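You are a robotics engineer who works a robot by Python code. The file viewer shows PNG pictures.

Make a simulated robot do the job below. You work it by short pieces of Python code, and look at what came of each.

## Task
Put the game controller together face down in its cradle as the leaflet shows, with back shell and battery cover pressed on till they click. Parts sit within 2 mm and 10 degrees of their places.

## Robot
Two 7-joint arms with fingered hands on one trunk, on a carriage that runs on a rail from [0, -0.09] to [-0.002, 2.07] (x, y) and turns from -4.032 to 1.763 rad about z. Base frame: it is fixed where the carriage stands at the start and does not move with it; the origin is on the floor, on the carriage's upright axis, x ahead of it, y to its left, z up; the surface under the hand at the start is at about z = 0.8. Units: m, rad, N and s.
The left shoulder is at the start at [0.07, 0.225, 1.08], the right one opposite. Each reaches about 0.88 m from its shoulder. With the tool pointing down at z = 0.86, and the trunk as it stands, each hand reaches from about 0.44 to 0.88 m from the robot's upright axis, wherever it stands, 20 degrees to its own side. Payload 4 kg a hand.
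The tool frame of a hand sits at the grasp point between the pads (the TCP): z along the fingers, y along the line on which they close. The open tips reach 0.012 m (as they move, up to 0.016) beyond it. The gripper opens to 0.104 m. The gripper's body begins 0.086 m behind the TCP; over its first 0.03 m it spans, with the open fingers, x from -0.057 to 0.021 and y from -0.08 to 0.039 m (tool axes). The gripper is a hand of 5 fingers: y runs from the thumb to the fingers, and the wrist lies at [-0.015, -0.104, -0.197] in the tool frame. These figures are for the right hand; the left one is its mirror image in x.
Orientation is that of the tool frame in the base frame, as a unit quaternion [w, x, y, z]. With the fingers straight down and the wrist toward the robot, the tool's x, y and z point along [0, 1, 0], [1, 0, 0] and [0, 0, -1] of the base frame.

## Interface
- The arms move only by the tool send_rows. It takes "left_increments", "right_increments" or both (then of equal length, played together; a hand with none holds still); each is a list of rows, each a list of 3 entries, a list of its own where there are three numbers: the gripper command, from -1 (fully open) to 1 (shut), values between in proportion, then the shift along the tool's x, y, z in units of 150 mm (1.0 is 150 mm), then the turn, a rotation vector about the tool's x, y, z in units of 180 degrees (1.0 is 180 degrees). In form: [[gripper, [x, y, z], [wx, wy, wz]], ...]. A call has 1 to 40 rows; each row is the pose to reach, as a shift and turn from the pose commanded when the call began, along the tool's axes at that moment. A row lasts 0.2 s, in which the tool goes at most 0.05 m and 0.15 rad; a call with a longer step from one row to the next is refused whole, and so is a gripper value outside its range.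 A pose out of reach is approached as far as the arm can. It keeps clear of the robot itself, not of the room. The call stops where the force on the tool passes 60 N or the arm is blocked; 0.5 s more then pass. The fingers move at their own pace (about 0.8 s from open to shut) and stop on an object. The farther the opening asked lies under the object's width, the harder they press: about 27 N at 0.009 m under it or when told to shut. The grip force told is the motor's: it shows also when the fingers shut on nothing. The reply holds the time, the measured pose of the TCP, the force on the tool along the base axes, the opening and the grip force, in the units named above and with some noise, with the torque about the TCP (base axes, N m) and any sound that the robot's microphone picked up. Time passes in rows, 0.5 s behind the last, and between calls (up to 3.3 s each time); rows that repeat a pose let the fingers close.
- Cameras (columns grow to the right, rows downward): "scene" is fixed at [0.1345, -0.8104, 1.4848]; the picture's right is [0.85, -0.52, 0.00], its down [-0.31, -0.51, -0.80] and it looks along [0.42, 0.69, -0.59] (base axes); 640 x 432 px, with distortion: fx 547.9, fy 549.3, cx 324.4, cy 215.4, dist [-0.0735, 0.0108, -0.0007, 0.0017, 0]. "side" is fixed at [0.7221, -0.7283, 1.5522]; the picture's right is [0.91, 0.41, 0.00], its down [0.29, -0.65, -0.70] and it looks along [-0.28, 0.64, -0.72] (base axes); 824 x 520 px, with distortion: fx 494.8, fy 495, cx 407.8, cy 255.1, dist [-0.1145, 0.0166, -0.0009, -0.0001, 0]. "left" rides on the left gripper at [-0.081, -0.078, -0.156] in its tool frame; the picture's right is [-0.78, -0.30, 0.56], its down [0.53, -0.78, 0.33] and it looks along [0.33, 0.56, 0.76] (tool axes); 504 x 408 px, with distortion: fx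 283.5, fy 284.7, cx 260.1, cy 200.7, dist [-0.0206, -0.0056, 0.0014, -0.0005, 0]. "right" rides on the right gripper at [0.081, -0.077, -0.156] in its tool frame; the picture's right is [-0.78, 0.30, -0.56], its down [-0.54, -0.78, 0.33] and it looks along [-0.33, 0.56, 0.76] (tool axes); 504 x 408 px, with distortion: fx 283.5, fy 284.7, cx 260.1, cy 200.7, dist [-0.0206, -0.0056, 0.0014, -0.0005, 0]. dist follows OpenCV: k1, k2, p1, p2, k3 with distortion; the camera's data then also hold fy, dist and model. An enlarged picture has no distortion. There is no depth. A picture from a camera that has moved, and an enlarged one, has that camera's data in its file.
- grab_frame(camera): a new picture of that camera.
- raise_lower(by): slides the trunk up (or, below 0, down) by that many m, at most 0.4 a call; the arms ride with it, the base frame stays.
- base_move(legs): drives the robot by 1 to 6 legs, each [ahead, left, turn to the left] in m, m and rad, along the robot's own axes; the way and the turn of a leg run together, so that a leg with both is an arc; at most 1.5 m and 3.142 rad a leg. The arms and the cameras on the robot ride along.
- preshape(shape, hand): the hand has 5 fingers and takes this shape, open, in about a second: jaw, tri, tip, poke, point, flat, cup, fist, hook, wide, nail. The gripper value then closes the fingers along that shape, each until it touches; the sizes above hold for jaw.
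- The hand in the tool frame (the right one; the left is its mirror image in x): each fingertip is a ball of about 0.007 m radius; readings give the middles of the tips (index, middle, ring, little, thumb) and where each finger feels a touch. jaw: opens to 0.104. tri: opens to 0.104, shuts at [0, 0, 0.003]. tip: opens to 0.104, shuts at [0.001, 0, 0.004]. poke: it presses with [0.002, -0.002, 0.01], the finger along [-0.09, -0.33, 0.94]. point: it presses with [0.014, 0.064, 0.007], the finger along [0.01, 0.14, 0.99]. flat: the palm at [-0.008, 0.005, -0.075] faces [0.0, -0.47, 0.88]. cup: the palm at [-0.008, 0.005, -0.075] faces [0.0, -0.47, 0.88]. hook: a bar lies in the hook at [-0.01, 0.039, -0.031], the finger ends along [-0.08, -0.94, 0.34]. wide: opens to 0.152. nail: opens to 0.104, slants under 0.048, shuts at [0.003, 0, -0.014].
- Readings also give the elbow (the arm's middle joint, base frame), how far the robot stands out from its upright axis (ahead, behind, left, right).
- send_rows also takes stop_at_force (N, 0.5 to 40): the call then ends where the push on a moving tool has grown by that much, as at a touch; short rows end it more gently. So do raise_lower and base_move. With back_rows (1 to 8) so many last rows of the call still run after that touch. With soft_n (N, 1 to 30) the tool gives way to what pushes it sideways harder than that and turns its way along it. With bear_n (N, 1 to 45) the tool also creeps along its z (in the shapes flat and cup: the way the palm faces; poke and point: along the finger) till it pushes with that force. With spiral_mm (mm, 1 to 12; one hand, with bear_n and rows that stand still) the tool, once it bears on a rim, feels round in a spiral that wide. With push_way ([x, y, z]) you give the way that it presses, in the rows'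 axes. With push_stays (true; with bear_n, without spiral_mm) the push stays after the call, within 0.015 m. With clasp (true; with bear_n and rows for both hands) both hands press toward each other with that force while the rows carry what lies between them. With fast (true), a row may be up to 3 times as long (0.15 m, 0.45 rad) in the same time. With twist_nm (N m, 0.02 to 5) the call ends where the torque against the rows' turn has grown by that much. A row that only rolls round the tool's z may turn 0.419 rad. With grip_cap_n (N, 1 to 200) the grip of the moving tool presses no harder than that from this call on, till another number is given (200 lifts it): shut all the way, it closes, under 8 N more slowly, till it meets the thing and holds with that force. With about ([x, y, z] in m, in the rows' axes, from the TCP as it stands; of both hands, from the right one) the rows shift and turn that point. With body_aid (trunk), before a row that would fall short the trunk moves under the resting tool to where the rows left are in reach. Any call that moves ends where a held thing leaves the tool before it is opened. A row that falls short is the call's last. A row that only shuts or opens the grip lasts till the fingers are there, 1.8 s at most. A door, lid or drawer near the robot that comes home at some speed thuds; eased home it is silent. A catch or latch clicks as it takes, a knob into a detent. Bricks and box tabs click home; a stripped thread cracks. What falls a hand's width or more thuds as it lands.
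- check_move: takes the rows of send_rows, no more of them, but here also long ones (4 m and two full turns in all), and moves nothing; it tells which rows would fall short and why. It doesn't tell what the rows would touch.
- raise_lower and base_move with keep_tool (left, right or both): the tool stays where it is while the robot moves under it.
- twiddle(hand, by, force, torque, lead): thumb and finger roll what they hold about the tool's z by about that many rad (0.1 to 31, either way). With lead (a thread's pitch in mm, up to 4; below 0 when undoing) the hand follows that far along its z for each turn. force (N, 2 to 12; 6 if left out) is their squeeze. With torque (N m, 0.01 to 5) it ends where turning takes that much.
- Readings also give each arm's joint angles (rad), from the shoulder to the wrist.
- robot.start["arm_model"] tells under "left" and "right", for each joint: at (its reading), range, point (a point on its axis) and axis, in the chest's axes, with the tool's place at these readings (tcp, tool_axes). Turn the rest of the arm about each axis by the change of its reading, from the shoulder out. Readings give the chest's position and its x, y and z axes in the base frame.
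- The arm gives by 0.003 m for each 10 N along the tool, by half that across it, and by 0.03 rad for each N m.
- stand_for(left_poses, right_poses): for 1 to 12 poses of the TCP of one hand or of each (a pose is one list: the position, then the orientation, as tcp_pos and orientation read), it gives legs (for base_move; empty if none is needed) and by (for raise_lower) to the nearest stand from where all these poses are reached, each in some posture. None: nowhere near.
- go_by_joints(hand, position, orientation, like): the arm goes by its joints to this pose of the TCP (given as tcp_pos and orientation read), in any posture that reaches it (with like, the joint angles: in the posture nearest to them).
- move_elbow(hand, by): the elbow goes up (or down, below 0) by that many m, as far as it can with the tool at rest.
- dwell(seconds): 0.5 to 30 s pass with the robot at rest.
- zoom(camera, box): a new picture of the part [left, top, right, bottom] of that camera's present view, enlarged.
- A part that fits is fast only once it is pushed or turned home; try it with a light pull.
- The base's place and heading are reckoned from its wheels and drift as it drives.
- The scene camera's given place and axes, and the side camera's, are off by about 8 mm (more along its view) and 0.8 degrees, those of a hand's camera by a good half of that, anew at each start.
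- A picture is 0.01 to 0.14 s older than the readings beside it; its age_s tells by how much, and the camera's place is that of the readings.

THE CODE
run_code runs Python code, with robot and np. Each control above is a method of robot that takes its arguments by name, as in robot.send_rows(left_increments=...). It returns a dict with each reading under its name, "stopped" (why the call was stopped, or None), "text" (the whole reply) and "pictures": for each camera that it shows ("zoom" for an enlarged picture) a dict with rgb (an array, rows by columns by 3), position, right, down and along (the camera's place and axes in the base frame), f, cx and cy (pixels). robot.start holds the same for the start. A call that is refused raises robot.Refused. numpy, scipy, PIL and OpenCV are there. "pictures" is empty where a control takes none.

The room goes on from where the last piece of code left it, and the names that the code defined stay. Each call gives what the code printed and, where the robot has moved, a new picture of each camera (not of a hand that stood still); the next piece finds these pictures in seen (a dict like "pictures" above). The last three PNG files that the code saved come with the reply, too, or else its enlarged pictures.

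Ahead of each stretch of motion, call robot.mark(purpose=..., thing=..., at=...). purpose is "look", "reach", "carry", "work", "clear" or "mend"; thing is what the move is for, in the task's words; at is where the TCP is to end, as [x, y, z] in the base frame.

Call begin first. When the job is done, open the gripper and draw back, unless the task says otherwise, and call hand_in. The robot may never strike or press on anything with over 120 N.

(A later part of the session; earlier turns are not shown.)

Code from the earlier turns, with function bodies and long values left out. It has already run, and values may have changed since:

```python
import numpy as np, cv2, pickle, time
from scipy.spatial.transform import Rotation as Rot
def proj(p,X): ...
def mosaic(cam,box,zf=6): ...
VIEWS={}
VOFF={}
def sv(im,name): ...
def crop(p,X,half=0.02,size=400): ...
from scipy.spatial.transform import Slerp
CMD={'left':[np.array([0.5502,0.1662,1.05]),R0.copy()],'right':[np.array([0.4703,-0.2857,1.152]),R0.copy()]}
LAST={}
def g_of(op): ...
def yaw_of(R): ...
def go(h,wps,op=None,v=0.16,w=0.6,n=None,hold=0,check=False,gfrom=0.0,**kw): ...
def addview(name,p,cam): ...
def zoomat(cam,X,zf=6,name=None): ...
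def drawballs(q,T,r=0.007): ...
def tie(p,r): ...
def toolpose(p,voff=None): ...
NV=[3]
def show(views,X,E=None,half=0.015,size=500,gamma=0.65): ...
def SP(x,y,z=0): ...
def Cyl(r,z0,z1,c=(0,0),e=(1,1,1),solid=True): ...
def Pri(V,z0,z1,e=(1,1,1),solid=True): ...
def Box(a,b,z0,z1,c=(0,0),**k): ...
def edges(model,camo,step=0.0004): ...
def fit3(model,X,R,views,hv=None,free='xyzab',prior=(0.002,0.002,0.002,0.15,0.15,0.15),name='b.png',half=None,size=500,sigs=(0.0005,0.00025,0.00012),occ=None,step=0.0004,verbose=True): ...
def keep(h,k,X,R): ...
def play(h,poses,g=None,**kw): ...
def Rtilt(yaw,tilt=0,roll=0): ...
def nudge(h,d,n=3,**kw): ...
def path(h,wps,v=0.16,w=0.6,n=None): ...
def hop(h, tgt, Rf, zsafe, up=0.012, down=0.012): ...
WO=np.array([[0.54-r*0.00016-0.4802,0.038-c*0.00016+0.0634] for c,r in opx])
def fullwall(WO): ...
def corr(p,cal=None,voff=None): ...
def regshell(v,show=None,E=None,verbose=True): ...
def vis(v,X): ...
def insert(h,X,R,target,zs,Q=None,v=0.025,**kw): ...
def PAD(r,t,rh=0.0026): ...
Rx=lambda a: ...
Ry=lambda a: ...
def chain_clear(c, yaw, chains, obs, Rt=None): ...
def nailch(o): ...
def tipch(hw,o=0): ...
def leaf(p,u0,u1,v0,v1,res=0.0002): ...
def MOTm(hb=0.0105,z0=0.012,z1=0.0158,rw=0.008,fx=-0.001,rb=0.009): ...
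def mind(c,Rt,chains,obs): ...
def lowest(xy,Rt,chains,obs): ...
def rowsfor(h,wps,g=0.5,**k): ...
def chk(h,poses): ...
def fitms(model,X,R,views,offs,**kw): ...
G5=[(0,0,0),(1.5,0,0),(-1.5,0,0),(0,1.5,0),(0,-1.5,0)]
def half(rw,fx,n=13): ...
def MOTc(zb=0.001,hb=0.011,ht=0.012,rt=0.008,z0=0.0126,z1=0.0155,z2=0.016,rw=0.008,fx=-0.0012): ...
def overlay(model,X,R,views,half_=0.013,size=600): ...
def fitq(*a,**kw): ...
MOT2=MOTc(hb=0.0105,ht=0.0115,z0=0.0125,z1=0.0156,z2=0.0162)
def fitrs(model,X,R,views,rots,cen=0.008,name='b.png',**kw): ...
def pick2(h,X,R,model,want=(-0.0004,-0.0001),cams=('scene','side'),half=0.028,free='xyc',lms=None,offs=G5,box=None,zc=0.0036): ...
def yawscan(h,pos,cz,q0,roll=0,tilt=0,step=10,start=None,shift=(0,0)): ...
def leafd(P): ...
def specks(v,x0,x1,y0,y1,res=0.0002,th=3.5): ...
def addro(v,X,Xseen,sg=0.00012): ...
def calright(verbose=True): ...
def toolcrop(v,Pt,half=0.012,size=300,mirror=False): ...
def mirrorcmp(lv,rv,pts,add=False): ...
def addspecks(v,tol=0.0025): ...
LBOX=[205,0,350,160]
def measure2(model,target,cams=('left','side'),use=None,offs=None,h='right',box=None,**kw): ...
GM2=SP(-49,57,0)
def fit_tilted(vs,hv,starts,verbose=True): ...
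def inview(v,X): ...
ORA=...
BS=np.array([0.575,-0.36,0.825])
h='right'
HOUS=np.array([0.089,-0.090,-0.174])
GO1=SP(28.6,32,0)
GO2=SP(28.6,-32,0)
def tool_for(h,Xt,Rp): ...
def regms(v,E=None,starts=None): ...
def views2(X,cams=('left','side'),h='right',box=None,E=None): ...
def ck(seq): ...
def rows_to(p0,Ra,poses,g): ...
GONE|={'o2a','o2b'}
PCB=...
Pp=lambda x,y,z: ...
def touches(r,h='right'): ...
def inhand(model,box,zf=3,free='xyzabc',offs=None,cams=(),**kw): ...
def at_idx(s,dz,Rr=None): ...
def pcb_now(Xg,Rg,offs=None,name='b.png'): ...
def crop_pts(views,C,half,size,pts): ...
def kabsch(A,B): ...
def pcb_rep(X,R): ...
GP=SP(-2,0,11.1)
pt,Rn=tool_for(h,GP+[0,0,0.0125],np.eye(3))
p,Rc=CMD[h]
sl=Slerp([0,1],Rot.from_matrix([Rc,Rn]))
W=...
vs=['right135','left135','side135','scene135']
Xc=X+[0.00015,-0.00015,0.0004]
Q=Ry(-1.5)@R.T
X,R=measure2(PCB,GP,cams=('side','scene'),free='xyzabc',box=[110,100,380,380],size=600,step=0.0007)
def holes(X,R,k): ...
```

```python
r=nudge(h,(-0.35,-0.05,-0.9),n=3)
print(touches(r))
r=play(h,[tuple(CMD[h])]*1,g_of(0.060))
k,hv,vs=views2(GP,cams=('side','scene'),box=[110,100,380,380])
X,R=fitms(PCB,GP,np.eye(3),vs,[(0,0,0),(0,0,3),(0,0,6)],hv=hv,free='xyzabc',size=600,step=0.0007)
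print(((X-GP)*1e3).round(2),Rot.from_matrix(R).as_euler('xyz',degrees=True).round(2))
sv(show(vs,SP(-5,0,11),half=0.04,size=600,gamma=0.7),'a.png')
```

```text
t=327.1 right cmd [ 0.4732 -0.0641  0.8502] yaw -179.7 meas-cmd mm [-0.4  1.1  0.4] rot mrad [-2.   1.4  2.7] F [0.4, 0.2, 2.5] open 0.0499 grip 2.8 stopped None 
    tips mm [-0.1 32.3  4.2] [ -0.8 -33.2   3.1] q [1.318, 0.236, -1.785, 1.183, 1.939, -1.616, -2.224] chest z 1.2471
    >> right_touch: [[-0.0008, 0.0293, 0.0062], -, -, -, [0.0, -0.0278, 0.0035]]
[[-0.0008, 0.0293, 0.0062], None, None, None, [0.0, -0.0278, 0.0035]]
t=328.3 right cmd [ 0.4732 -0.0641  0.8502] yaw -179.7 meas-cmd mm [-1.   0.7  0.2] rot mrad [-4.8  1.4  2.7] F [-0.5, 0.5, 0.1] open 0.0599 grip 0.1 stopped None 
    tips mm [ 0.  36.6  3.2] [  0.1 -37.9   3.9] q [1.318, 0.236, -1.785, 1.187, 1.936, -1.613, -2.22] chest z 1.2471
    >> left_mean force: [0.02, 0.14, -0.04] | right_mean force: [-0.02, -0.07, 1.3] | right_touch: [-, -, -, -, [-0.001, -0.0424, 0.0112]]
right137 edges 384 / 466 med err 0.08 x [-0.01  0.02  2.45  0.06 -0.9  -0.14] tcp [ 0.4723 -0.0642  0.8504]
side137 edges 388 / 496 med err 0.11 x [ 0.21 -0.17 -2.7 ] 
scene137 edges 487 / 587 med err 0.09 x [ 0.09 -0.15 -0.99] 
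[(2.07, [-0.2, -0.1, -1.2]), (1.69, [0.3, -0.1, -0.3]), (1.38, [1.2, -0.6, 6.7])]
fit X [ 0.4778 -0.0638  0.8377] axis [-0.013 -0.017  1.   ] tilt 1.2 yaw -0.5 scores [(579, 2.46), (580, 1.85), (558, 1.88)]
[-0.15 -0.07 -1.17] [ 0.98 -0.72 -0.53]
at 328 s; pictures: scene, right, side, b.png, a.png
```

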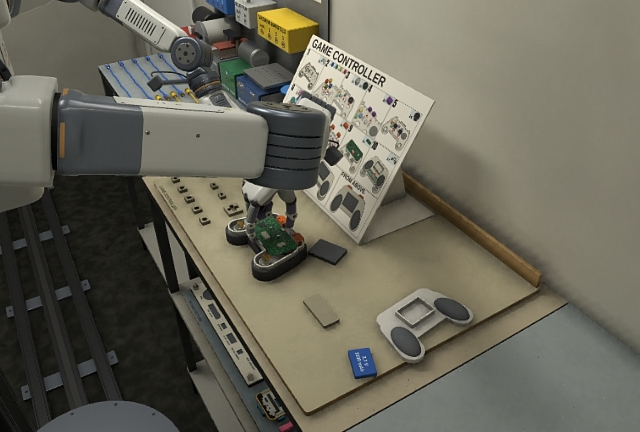

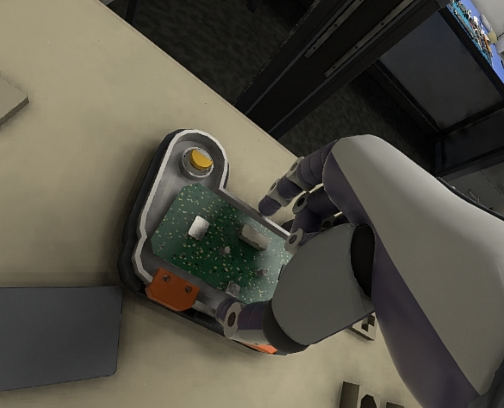

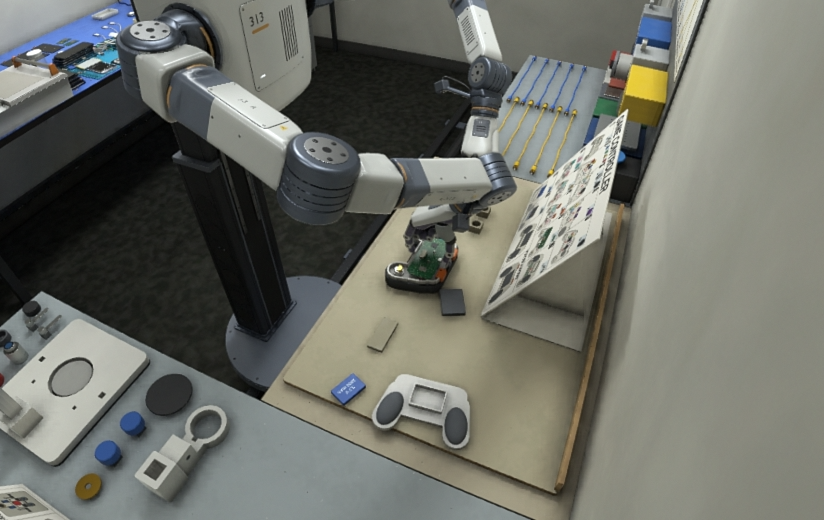

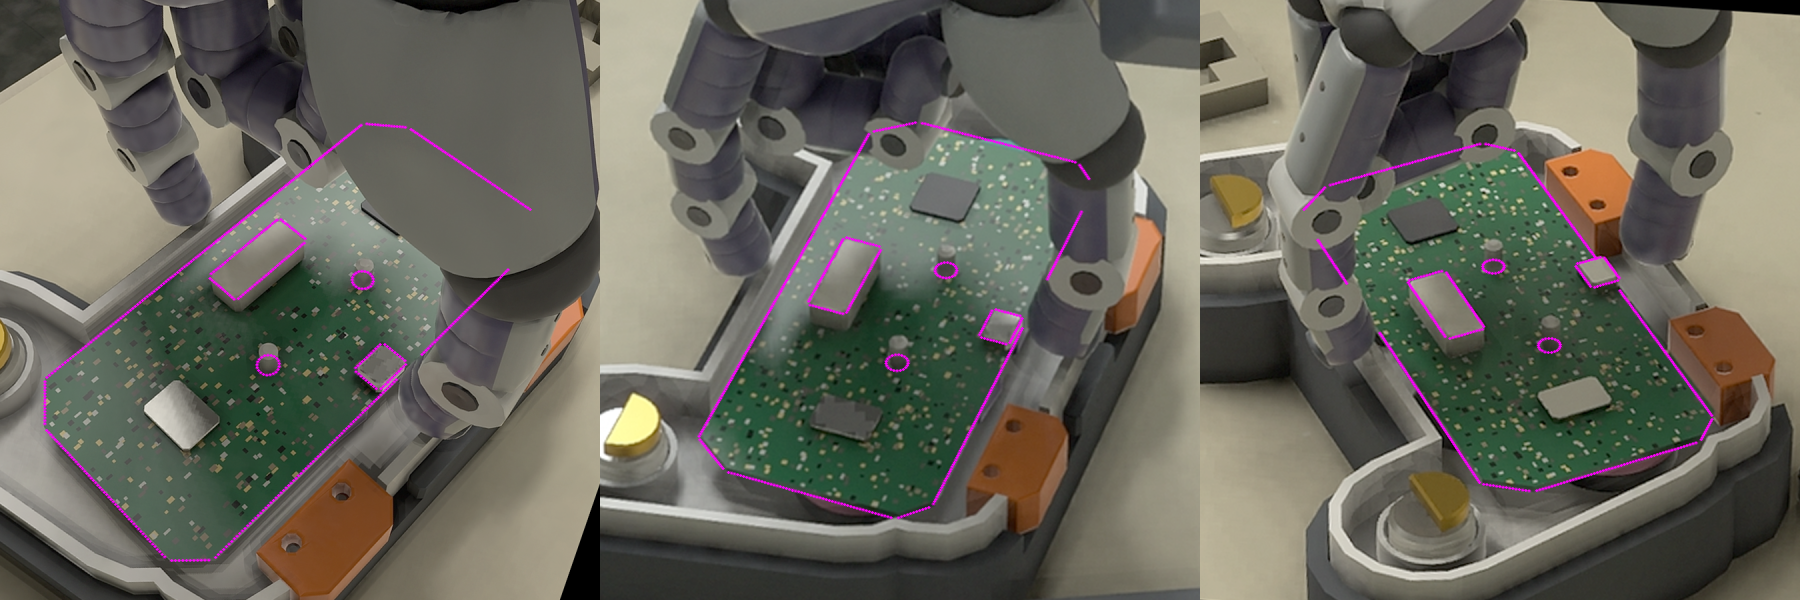

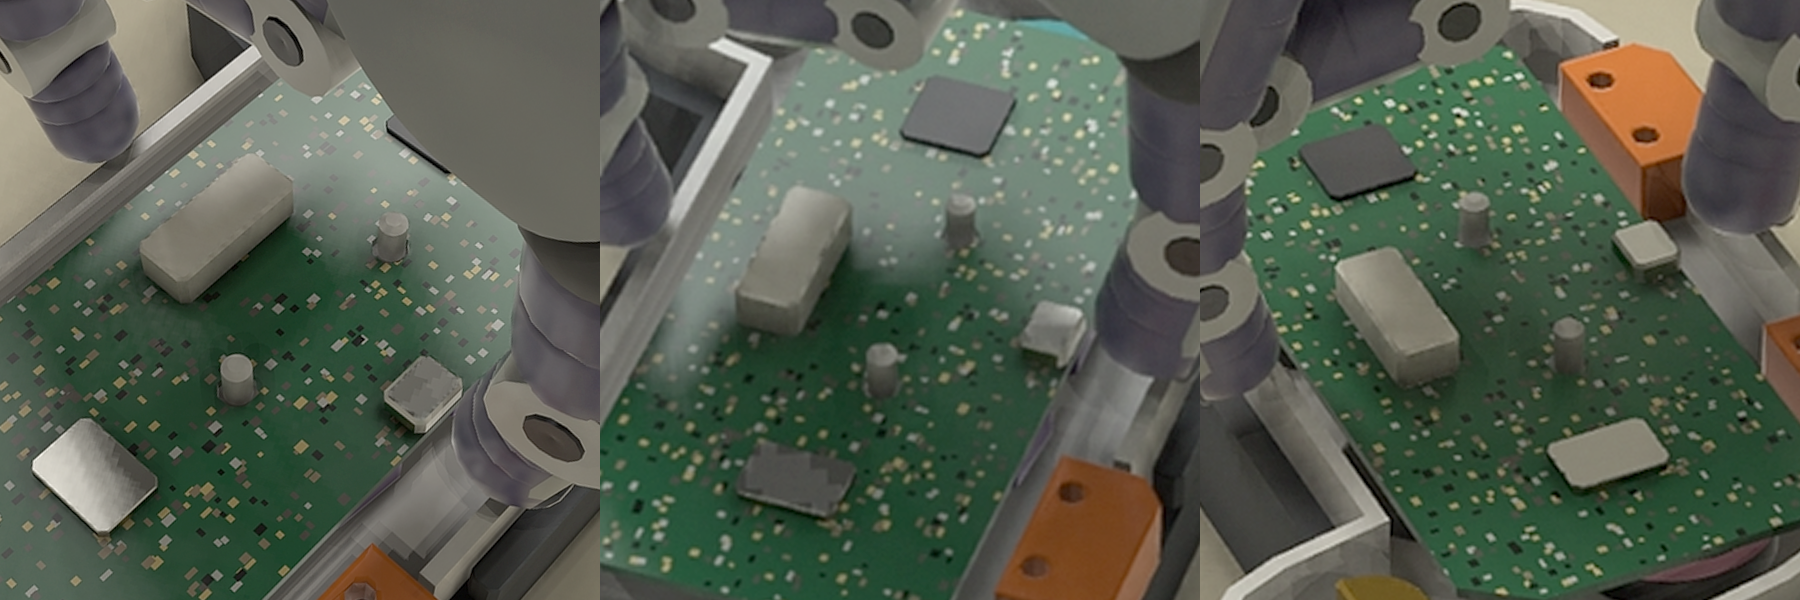

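```python
GONE|={'pcbh1','pcbh2','sl1','sl2','s1','s2','cross'}
pts=dict(b1=[(415,258),(385,292)],b2=[(536,316),(594,336)],b3=[(404,442),(562,470)],b4=[(283,373),(344,424)])
# scene: b1 is far/-y(shell), side: order differs
pts=dict(bFR=[(415,258),(594,336)],bNR=[(536,316),(562,470)],bNL=[(404,442),(344,424)],bFL=[(283,373),(385,292)],wR=[(609,357),(570,557)],wL=[(448,516),(299,497)],nL=[(203,482),(252,291)],bNLb=[(404,464),(346,442)])
P3=crop_pts(['sceneK','sideK'],BS,0.1,800,pts)
for n,v in P3.items(): print(n,v.round(4))
V=fullwall(WO)
ey=P3['wL']-P3['wR']; ey[2]=0; ey/=np.linalg.norm(ey); RB0=np.c_[np.cross(ey,[0,0,1.]),ey,[0,0,1.]]; XB0=(P3['wL']+P3['wR'])/2+RB0@[0.040,0,0]; XB0[2]=0.8096
print(XB0,np.degrees(np.arctan2(RB0[1,0],RB0[0,0])))
for n,v in P3.items(): print(n,((v-XB0)@RB0*1e3).round(1))
```

```text
bFR [ 0.6139 -0.3255  0.8248]
bNR [ 0.6197 -0.3642  0.8263]
bNL [ 0.5648 -0.3719  0.8262]
bFL [ 0.5602 -0.333   0.8259]
wR [ 0.6287 -0.3817  0.8176]
wL [ 0.5604 -0.3913  0.818 ]
nL [ 0.5261 -0.3401  0.8167]
bNLb [ 0.5652 -0.3718  0.8175]
[ 0.589  -0.3469  0.8096] 98.0115360198475
bFR [ 17.7 -27.7  15.2]
bNR [-21.4 -28.   16.7]
bNL [-21.4  27.4  16.6]
bFL [17.8 26.6 16.3]
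wR [-40.  -34.5   8. ]
wL [-40.   34.5   8.4]
nL [15.5 61.3  7.1]
bNLb [-21.4  27.    7.9]
at 328 s; pictures: none, as the robot has not moved
```

```python
print(V.shape)
BACK=[Pri(V,0,0.008,e=(0,1,0),solid=False),Box(0.0392,0.055,0.008,0.0162,c=(-0.002,0),e=(0,1,0),solid=False),Box(0.0352,0.051,0.008,0.0162,c=(-0.002,0),e=(0,1,0),solid=False)]
XB,RB=fit3(BACK[:1],XB0,RB0,['sceneK','sideK'],free='xyzc',size=800,step=0.001,name='b.png')
ims=[]
for z in (0.0162,):
  for v in ('sceneK','sideK'):
    p_=corr(VIEWS[v]); res=0.0001; xs=np.arange(0.024,-0.028,-res); ys=np.arange(0.034,-0.034,-res); XX,YY=np.meshgrid(xs,ys,indexing='ij')
    uv=proj(p_,XB+np.c_[XX.ravel(),YY.ravel(),np.full(XX.size,z)]@RB.T).reshape(*XX.shape,2).astype(np.float32); im=cv2.remap(p_['rgb'],uv[...,0],uv[...,1],cv2.INTER_CUBIC)
    for m in BACK[1:]:
        for q in edges([m],np.array([1.,0,0]),0.002)[0]: cv2.circle(im,(int(round((0.034-q[1])/res)),int(round((0.024-q[0])/res))),1,(255,0,255),-1)
    ims.append(im)
sv(np.hstack(ims),'a.png')
sv(np.hstack([show(['sceneK'],XB+RB@[-0.062,0.06,0.003],half=0.022,size=600),show(['sideK'],XB+RB@[-0.062,0.055,0.003],half=0.022,size=600),show(['rightB'],XB+RB@[0.034,0.02,0.003],half=0.04,size=600)]),'c.png')
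```

```text
(32, 2)
fit X [ 0.589  -0.3471  0.8102] axis [0. 0. 1.] tilt 0.0 yaw 97.7 scores [(474, 3.16), (474, 3.68)]
at 328 s; pictures: b.png, a.png, c.png
```

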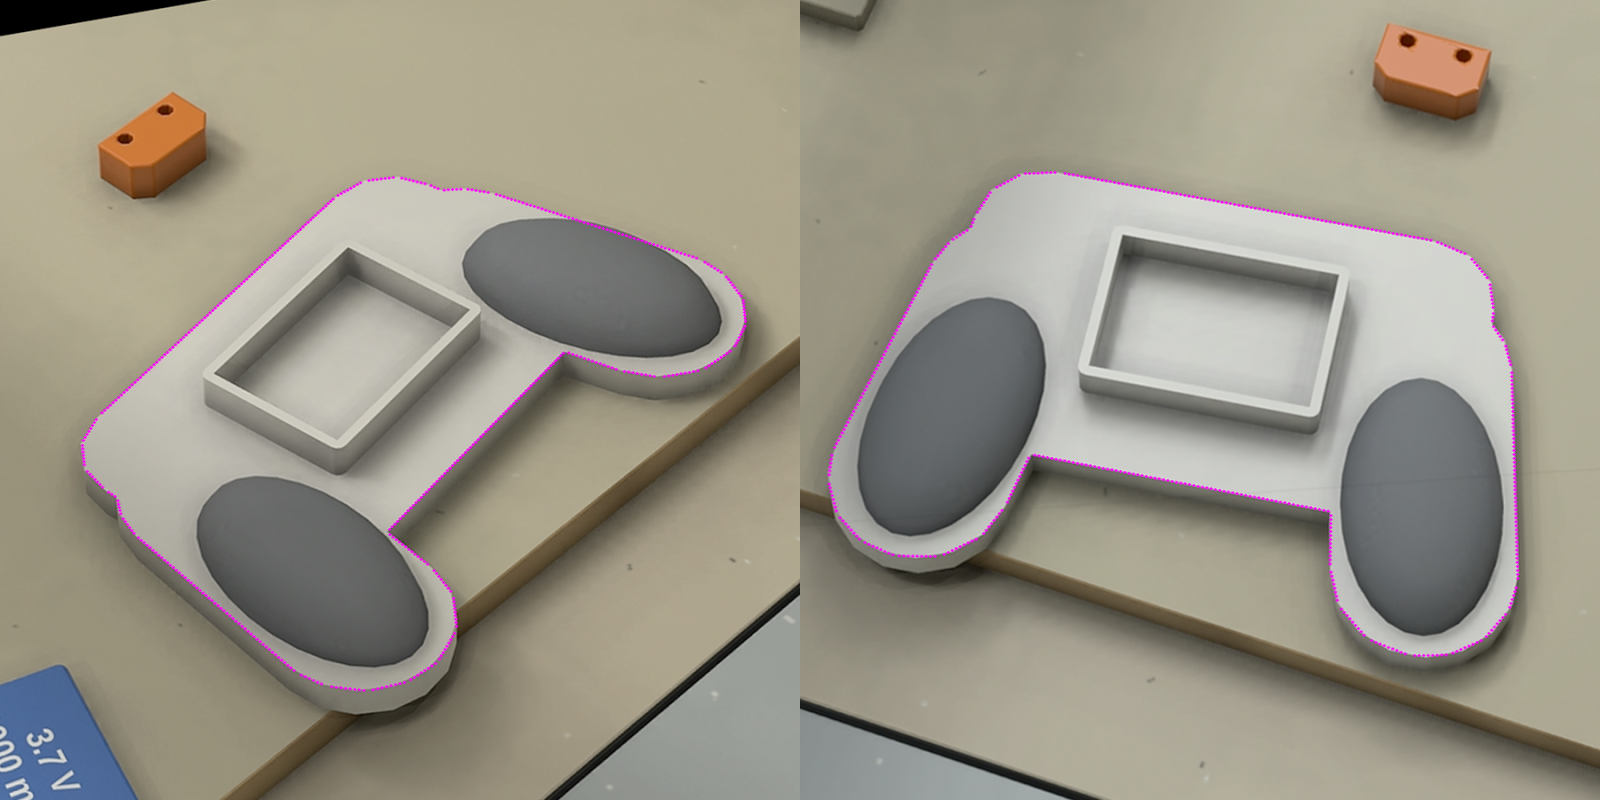

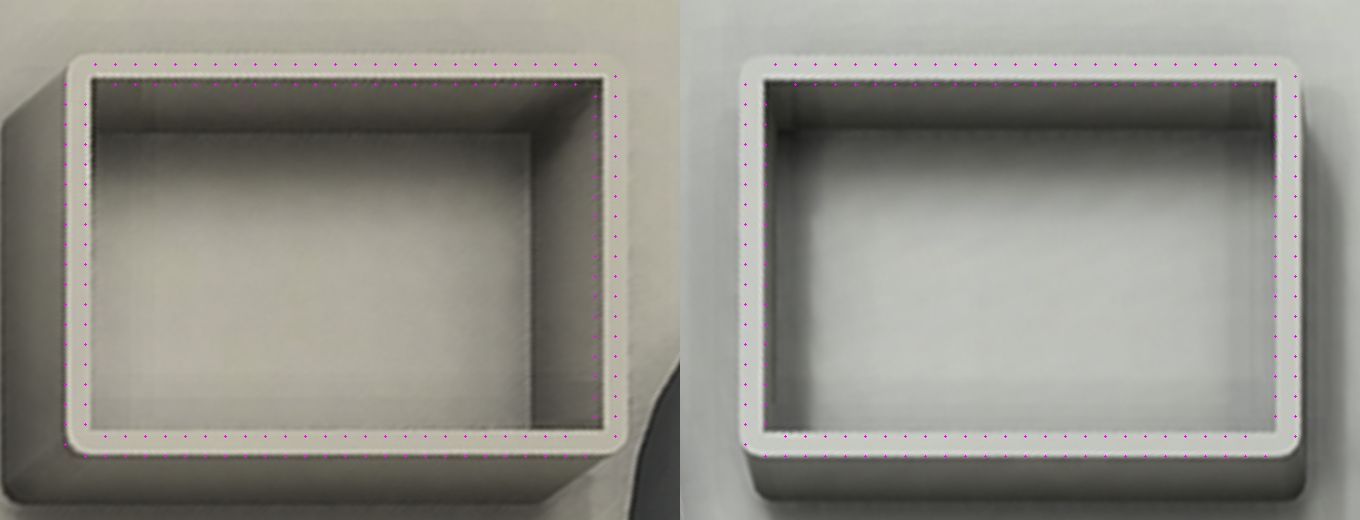

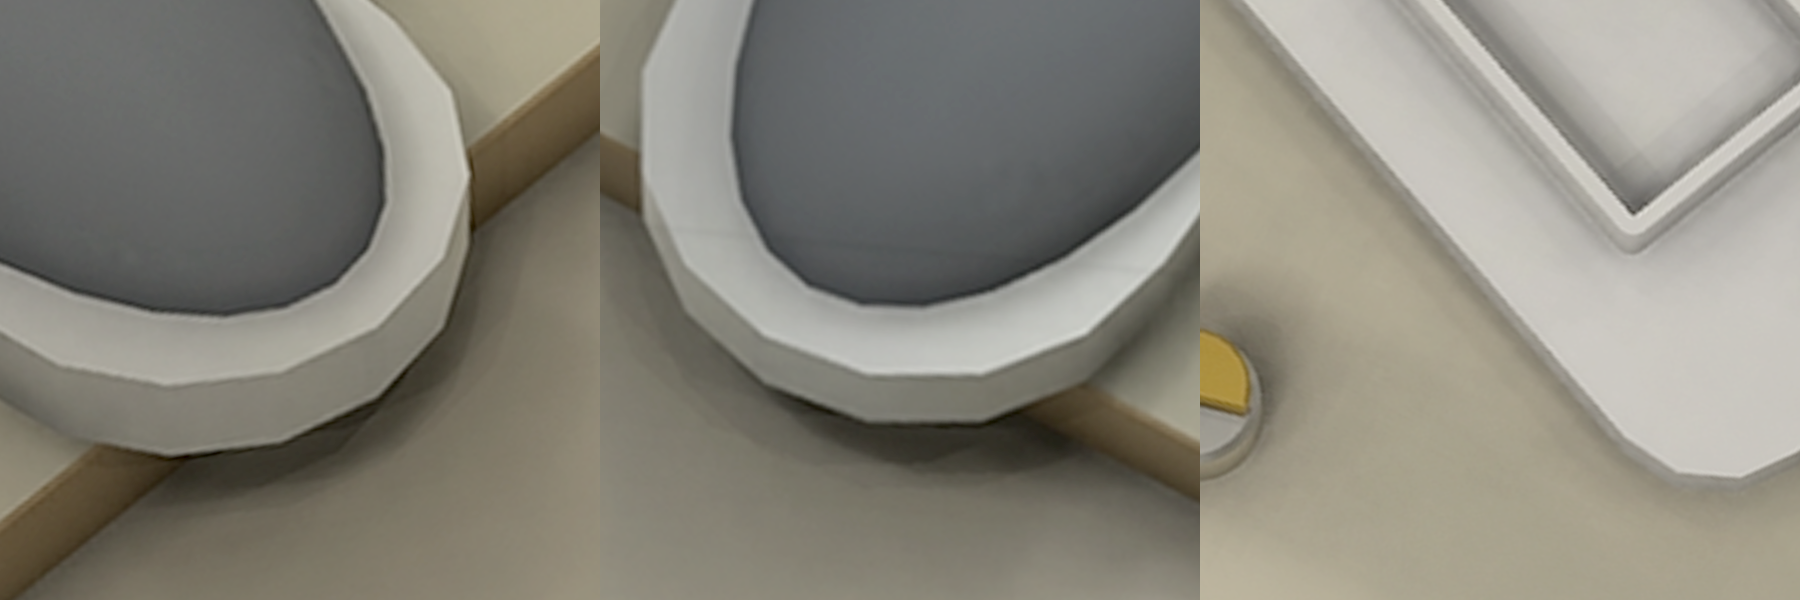

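```python
bay=[Box(0.040,0.056,0,0.0001,e=(0,1,0),solid=False),Box(0.0352,0.0512,0,0.0001,e=(0,1,0),solid=False)]
Xb,_=fit3(bay,XB+RB@[-0.002,0,0.0166],RB,['sceneK','sideK'],free='xyz',name=None); print('bay top',((Xb-XB)@RB*1e3).round(2),Xb[2])
E=np.vstack([XB*[1,1,0]+[0,0,z]+edges([Pri(V,0,0.001,e=(1,0,0))],np.array([1.,0,0]),0.0015)[0]@RB.T for z in (0.8096,0.8182)])
sv(np.hstack([show(['sceneK'],XB+RB@[-0.062,0.06,0.003],E,half=0.022,size=600),show(['sideK'],XB+RB@[-0.04,0.0,0.003],E,half=0.022,size=600),show(['right119'] if inview('right119',XB)[0] else ['sceneK'],XB+RB@[-0.04,-0.03,0.003],E,half=0.022,size=600)]),'a.png')
BAT0=np.array([0.46,-0.385,0.815]); COV0=np.array([0.553,-0.14,0.815])
for c in ('scene','side'):
    zoomat(c,BAT0,6,c+'Bat'); zoomat(c,COV0,6,c+'Cov')
sv(np.vstack([show(['sceneBat','sideBat','right0'],BAT0,half=0.04,size=560),show(['sceneCov','sideCov','right121m'],COV0,half=0.045,size=560,gamma=0.5)]),'b.png')
```

```text
fit X [ 0.5893 -0.349   0.827 ] axis [0. 0. 1.] tilt 0.0 yaw 97.7 scores [(904, 3.25), (904, 3.45)]
bay top [-1.92 -0.05 16.87] 0.8270331116972653
at 328 s; pictures: a.png, b.png
```

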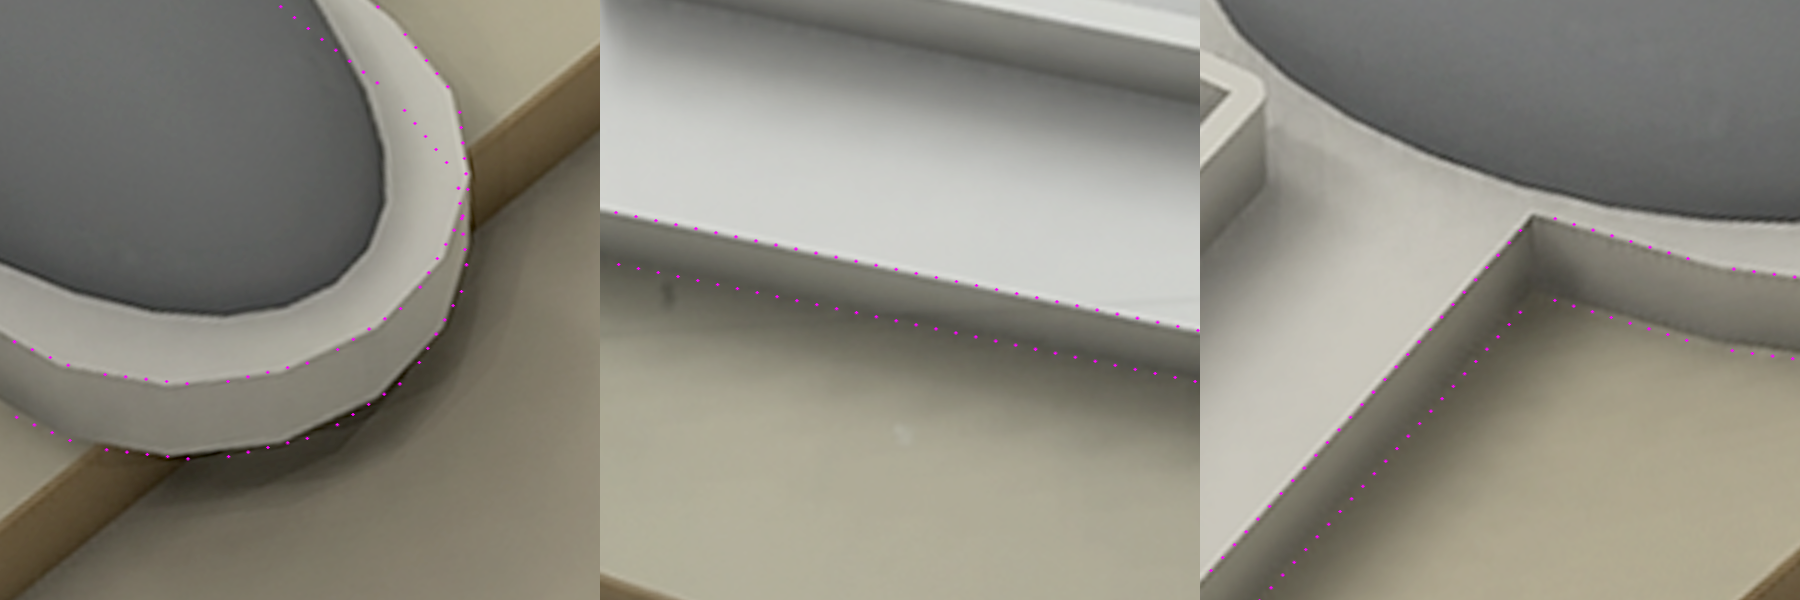

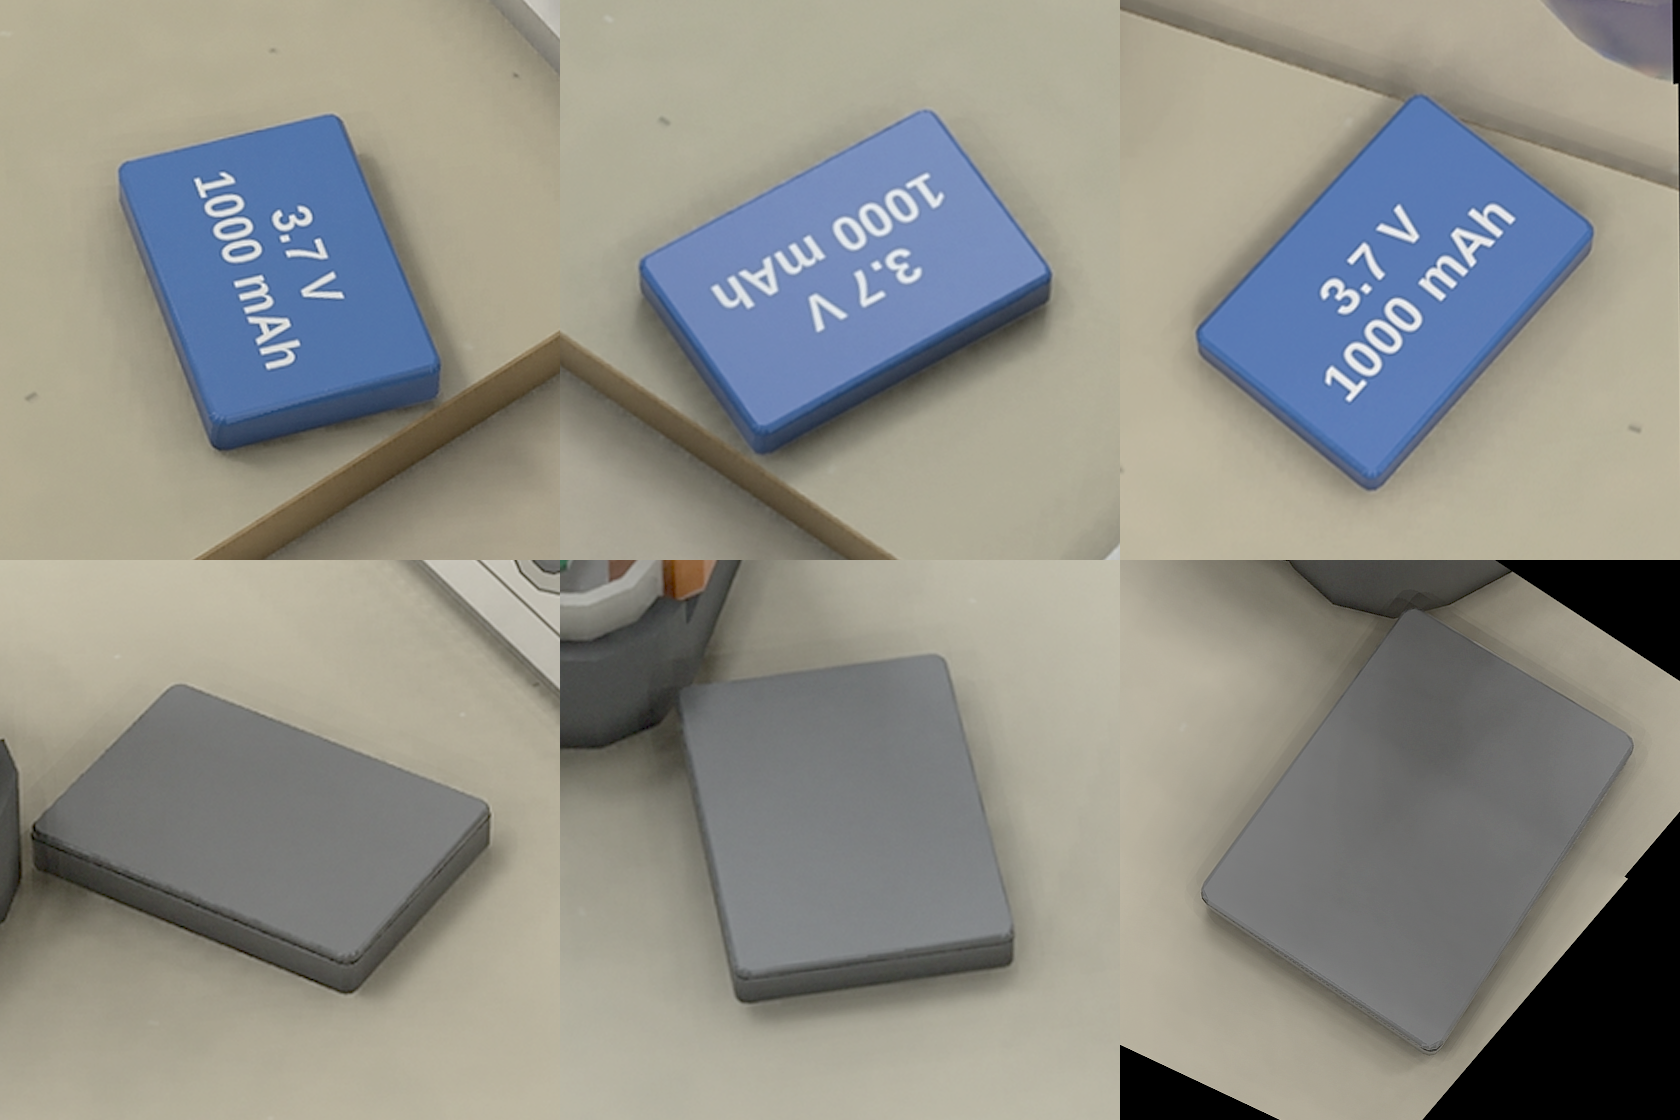

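```python
BACK=[Pri(V,0,0.0084,e=(0,1,0),solid=False),Box(0.040,0.056,0.0084,0.0172,c=(-0.002,0),e=(0,1,0),solid=False),Box(0.0352,0.0512,0.0084,0.0172,c=(-0.002,0),e=(0,1,0),solid=False)]
XB,RB=fit3(BACK,np.r_[XB[:2],0.8098],RB,['sceneK','sideK'],free='xyzc',name=None,step=0.001)
yawB=np.degrees(np.arctan2(RB[1,0],RB[0,0]))
RP=Rtilt(yawB,-0.5,0)
tgt=XB+RB@[-0.0029,0,0]; tgt[2]=0.8096+0.0128
robot.mark(purpose='reach',thing='back shell',at=[float(v) for v in tgt])
W=hop(h,tgt,RP,0.876,up=0.016,down=0.018)
ps=path(h,W); print(len(ps),min(leafd(a+b@HOUS)[0] for a,b in ps),min(leafd(a+b@[0,-0.06,0])[0] for a,b in ps),min(leafd(a+b@[-0.015,-0.104,-0.197])[0] for a,b in ps))
r=go(h,W,op=0.087,gfrom=0.35,hold=2,check=True)
def look_part(model,Xg,Rg,box,zf=3,half=0.09,cams=('scene','side'),free='xyc',step=0.001,czf=4):
    r=LAST['r']; k=NV[0]; NV[0]+=1; hv=h+str(k)
    p_=addview(hv,mosaic(h,box,zf),h); tie(p_,r)
    for c in cams: zoomat(c,Xg,czf,c+str(k))
    Xh,Rh=fitms(model,Xg,Rg,[hv],G5,hv=hv,free=free,name='b.png',size=800,step=step)
    t,Rt=toolpose(p_); T=t+p_['tips'][[0,4]]@Rt.T
    print('view',k,'seen-known',((Xh-Xg)*1e3).round(2),'tips in part',((T-Xh)@Rh*1e3).round(1).tolist(),'hand yaw - part yaw %.1f'%(yaw_of(Rh.T@Rt)),'touch',[((t+Rt@np.array(c)-Xh)@Rh*1e3).round(1).tolist() for c in touches(r) if c is not None])
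    ims=[]
    for v in [hv]+[c+str(k) for c in cams]:
        q=crop(VIEWS[v],t+Rt@[0,0,0.004],half,600); q['rgb']=(255*(q['rgb']/255.)**0.8).astype(np.uint8); ims.append(drawballs(q,T))
    sv(np.hstack(ims),'a.png'); keep(h,k,Xh,Rh); return Xh,Rh
Xh,Rh=look_part(BACK,XB,RB,[90,90,400,408],half=0.07)
```

```text
fit X [ 0.589  -0.3471  0.8099] axis [0. 0. 1.] tilt 0.0 yaw 97.6 scores [(830, 3.0), (830, 3.48)]
20 0.15860079253729625 0.08112657854871048 0.14141003847347555
t=332.9 right cmd [ 0.5894 -0.35    0.8224] yaw 97.6 meas-cmd mm [0.6 2.1 0.7] rot mrad [-0.8  1.3  6.6] F [-0.2, -0.2, -0.5] open 0.0885 grip 0.1 stopped None 
    tips mm [-1.5 50.8  3.7] [  0.2 -51.7   3.2] q [1.187, 0.688, -1.593, 0.67, 2.258, -1.351, -1.936] chest z 1.2465
    >> left_mean force: [-0.43, 0.15, 0.13] | right_mean force: [0.16, -0.11, -0.08]
[(2.5, [0.1, 1.0, 0.0]), (2.5, [0.1, 1.1, 0.0]), (1.89, [-2.2, 0.7, 0.0]), (1.77, [2.5, 1.4, 0.0]), (1.56, [0.4, -1.4, 0.0])]
fit X [ 0.5892 -0.346   0.8099] axis [0. 0. 1.] tilt 0.0 yaw 97.7 scores [(773, 2.5)]
view 138 seen-known [0.14 1.05 0.  ] tips in part [[48.9, -1.8, 10.2], [-53.6, -0.4, 9.7]] hand yaw - part yaw 0.2 touch []
at 333 s; pictures: scene, right, side, b.png, a.png
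```

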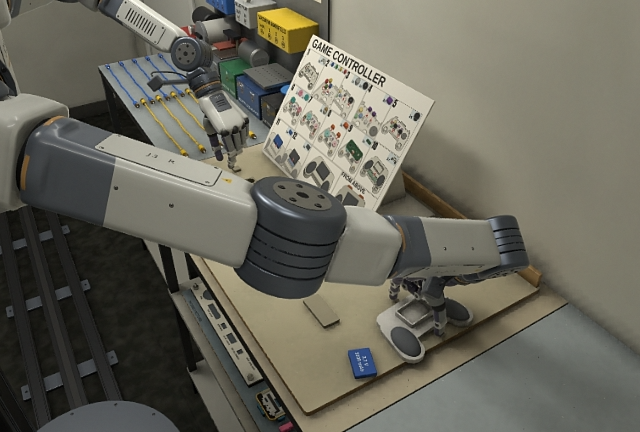

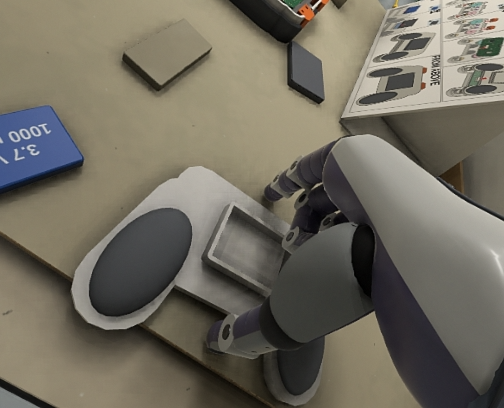

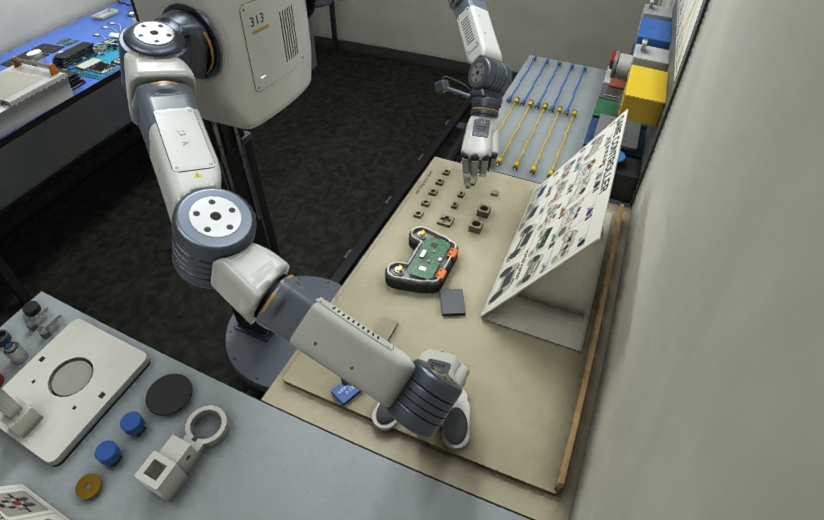

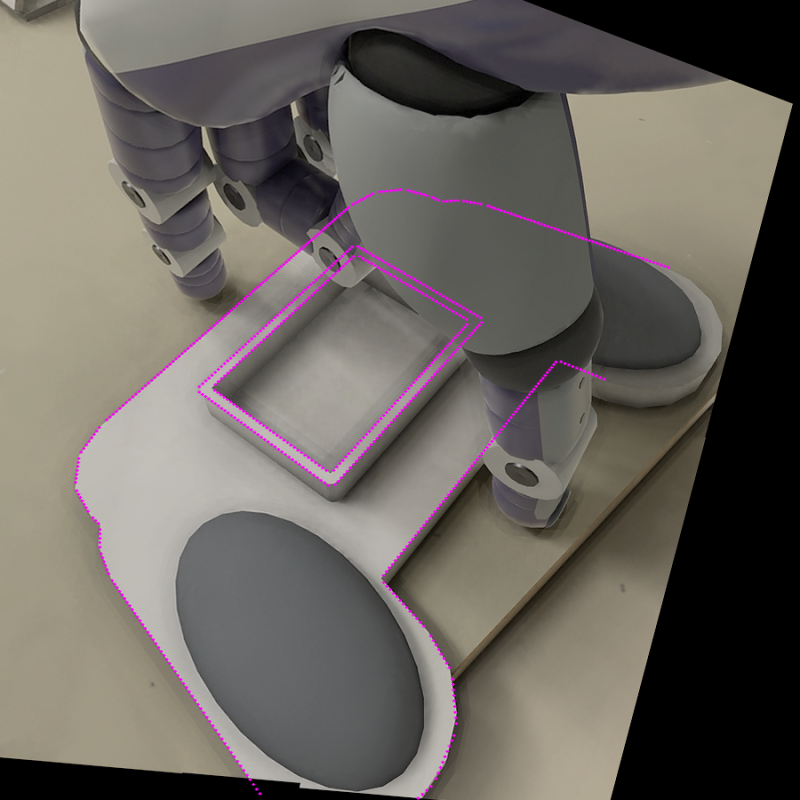

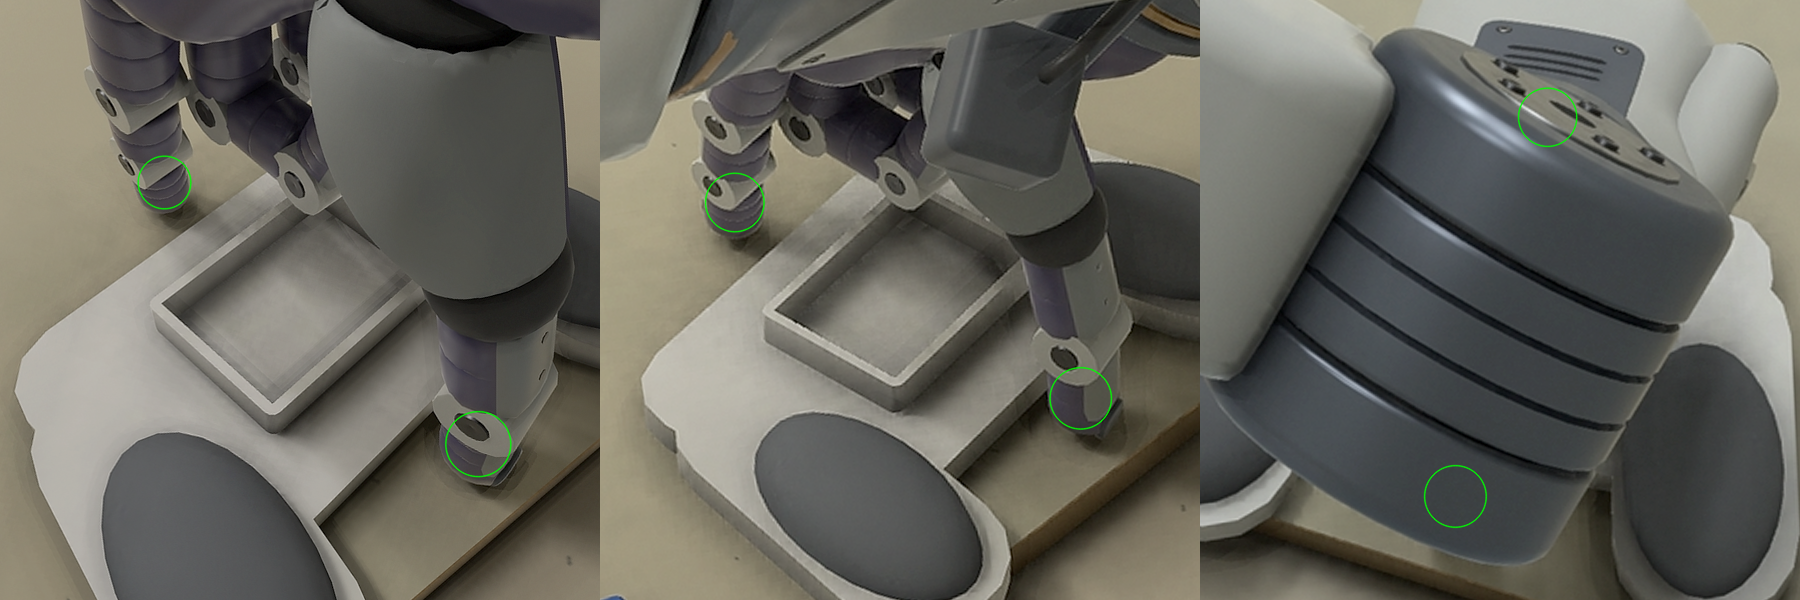

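```python
c='side'; base=corr(dict(robot.grab_frame(camera=c)['pictures'][c],cam=c))
P=np.array([SP(x,y,z) for x in(-75,45) for y in(-85,85) for z in (0,15)]); uv=proj(base,P)
addview('sideE',mosaic(c,[uv[:,0].min(),uv[:,1].min(),uv[:,0].max(),uv[:,1].max()],6),c); regshell('sideE')
q=addview('leftE',mosaic('left',LBOX,6),'left'); tie(q,LAST['r']); q['tcp']=VIEWS['leftP']['tcp']; VOFF['leftE']=VOFF['left135'].copy(); regshell('leftE')
for nm,M,G in (('pcb',PCB,GP),('or1',ORA,GO1),('or2',ORA,GO2),('mot+',MOT2,GM2),('mot-',MOT2,SP(-49,-57,0))):
    Xi,Ri=fit3(M,G-[0,0,0.0004],np.eye(3),['sideE','leftE'],free='xyzabc',name=None,verbose=False,step=0.0007); print(nm,((Xi-G)*1e3).round(2),Rot.from_matrix(Ri).as_euler('xyz',degrees=True).round(1))
sv(show(['leftE','sideE'],SP(-15,0,5),half=0.085,size=800,gamma=0.8),'c.png')
p,Rc=CMD[h]; q_=p+RB@[0.0004,0.0006,0]+[0,0,-0.0015]
r=play(h,[(q_,Rc)]*3,[g_of(0.082)]*3)
```

```text
sideE edges 683 / 861 med err 0.11 x [ 0.15 -0.13 -2.71] 
leftE edges 756 / 851 med err 0.09 x [ 1.15  0.01  3.42 -0.72  0.2   0.39] tcp [0.4767 0.1583 0.8875]
pcb [-0.09 -0.08 -0.65] [ 0.  -1.9 -0.2]
or1 [-0.51  0.02 -0.35] [0.  0.3 1.2]
or2 [-0.51  0.06 -0.32] [ 0.1 -0.3  0.2]
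mot+ [ 0.47  0.14 -0.38] [ 0.1 -0.9 -3.8]
mot- [ 0.32  0.29 -0.37] [ 0.4 -0.7  0.7]
t=334.0 right cmd [ 0.5888 -0.3496  0.8209] yaw 97.6 meas-cmd mm [0.1 2.  1. ] rot mrad [-0.8  1.3  6.6] F [-0.3, -0.5, -0.3] open 0.0785 grip 0.1 stopped None 
    tips mm [ 0.3 47.5  4.1] [ -0.4 -49.4   2.6] q [1.183, 0.693, -1.592, 0.679, 2.258, -1.347, -1.934] chest z 1.2465
    >> left_mean force: [0.1, 0.11, 0.32] | right_mean force: [0.03, 0.09, -0.3]
at 334 s; pictures: scene, right, side, c.png
```

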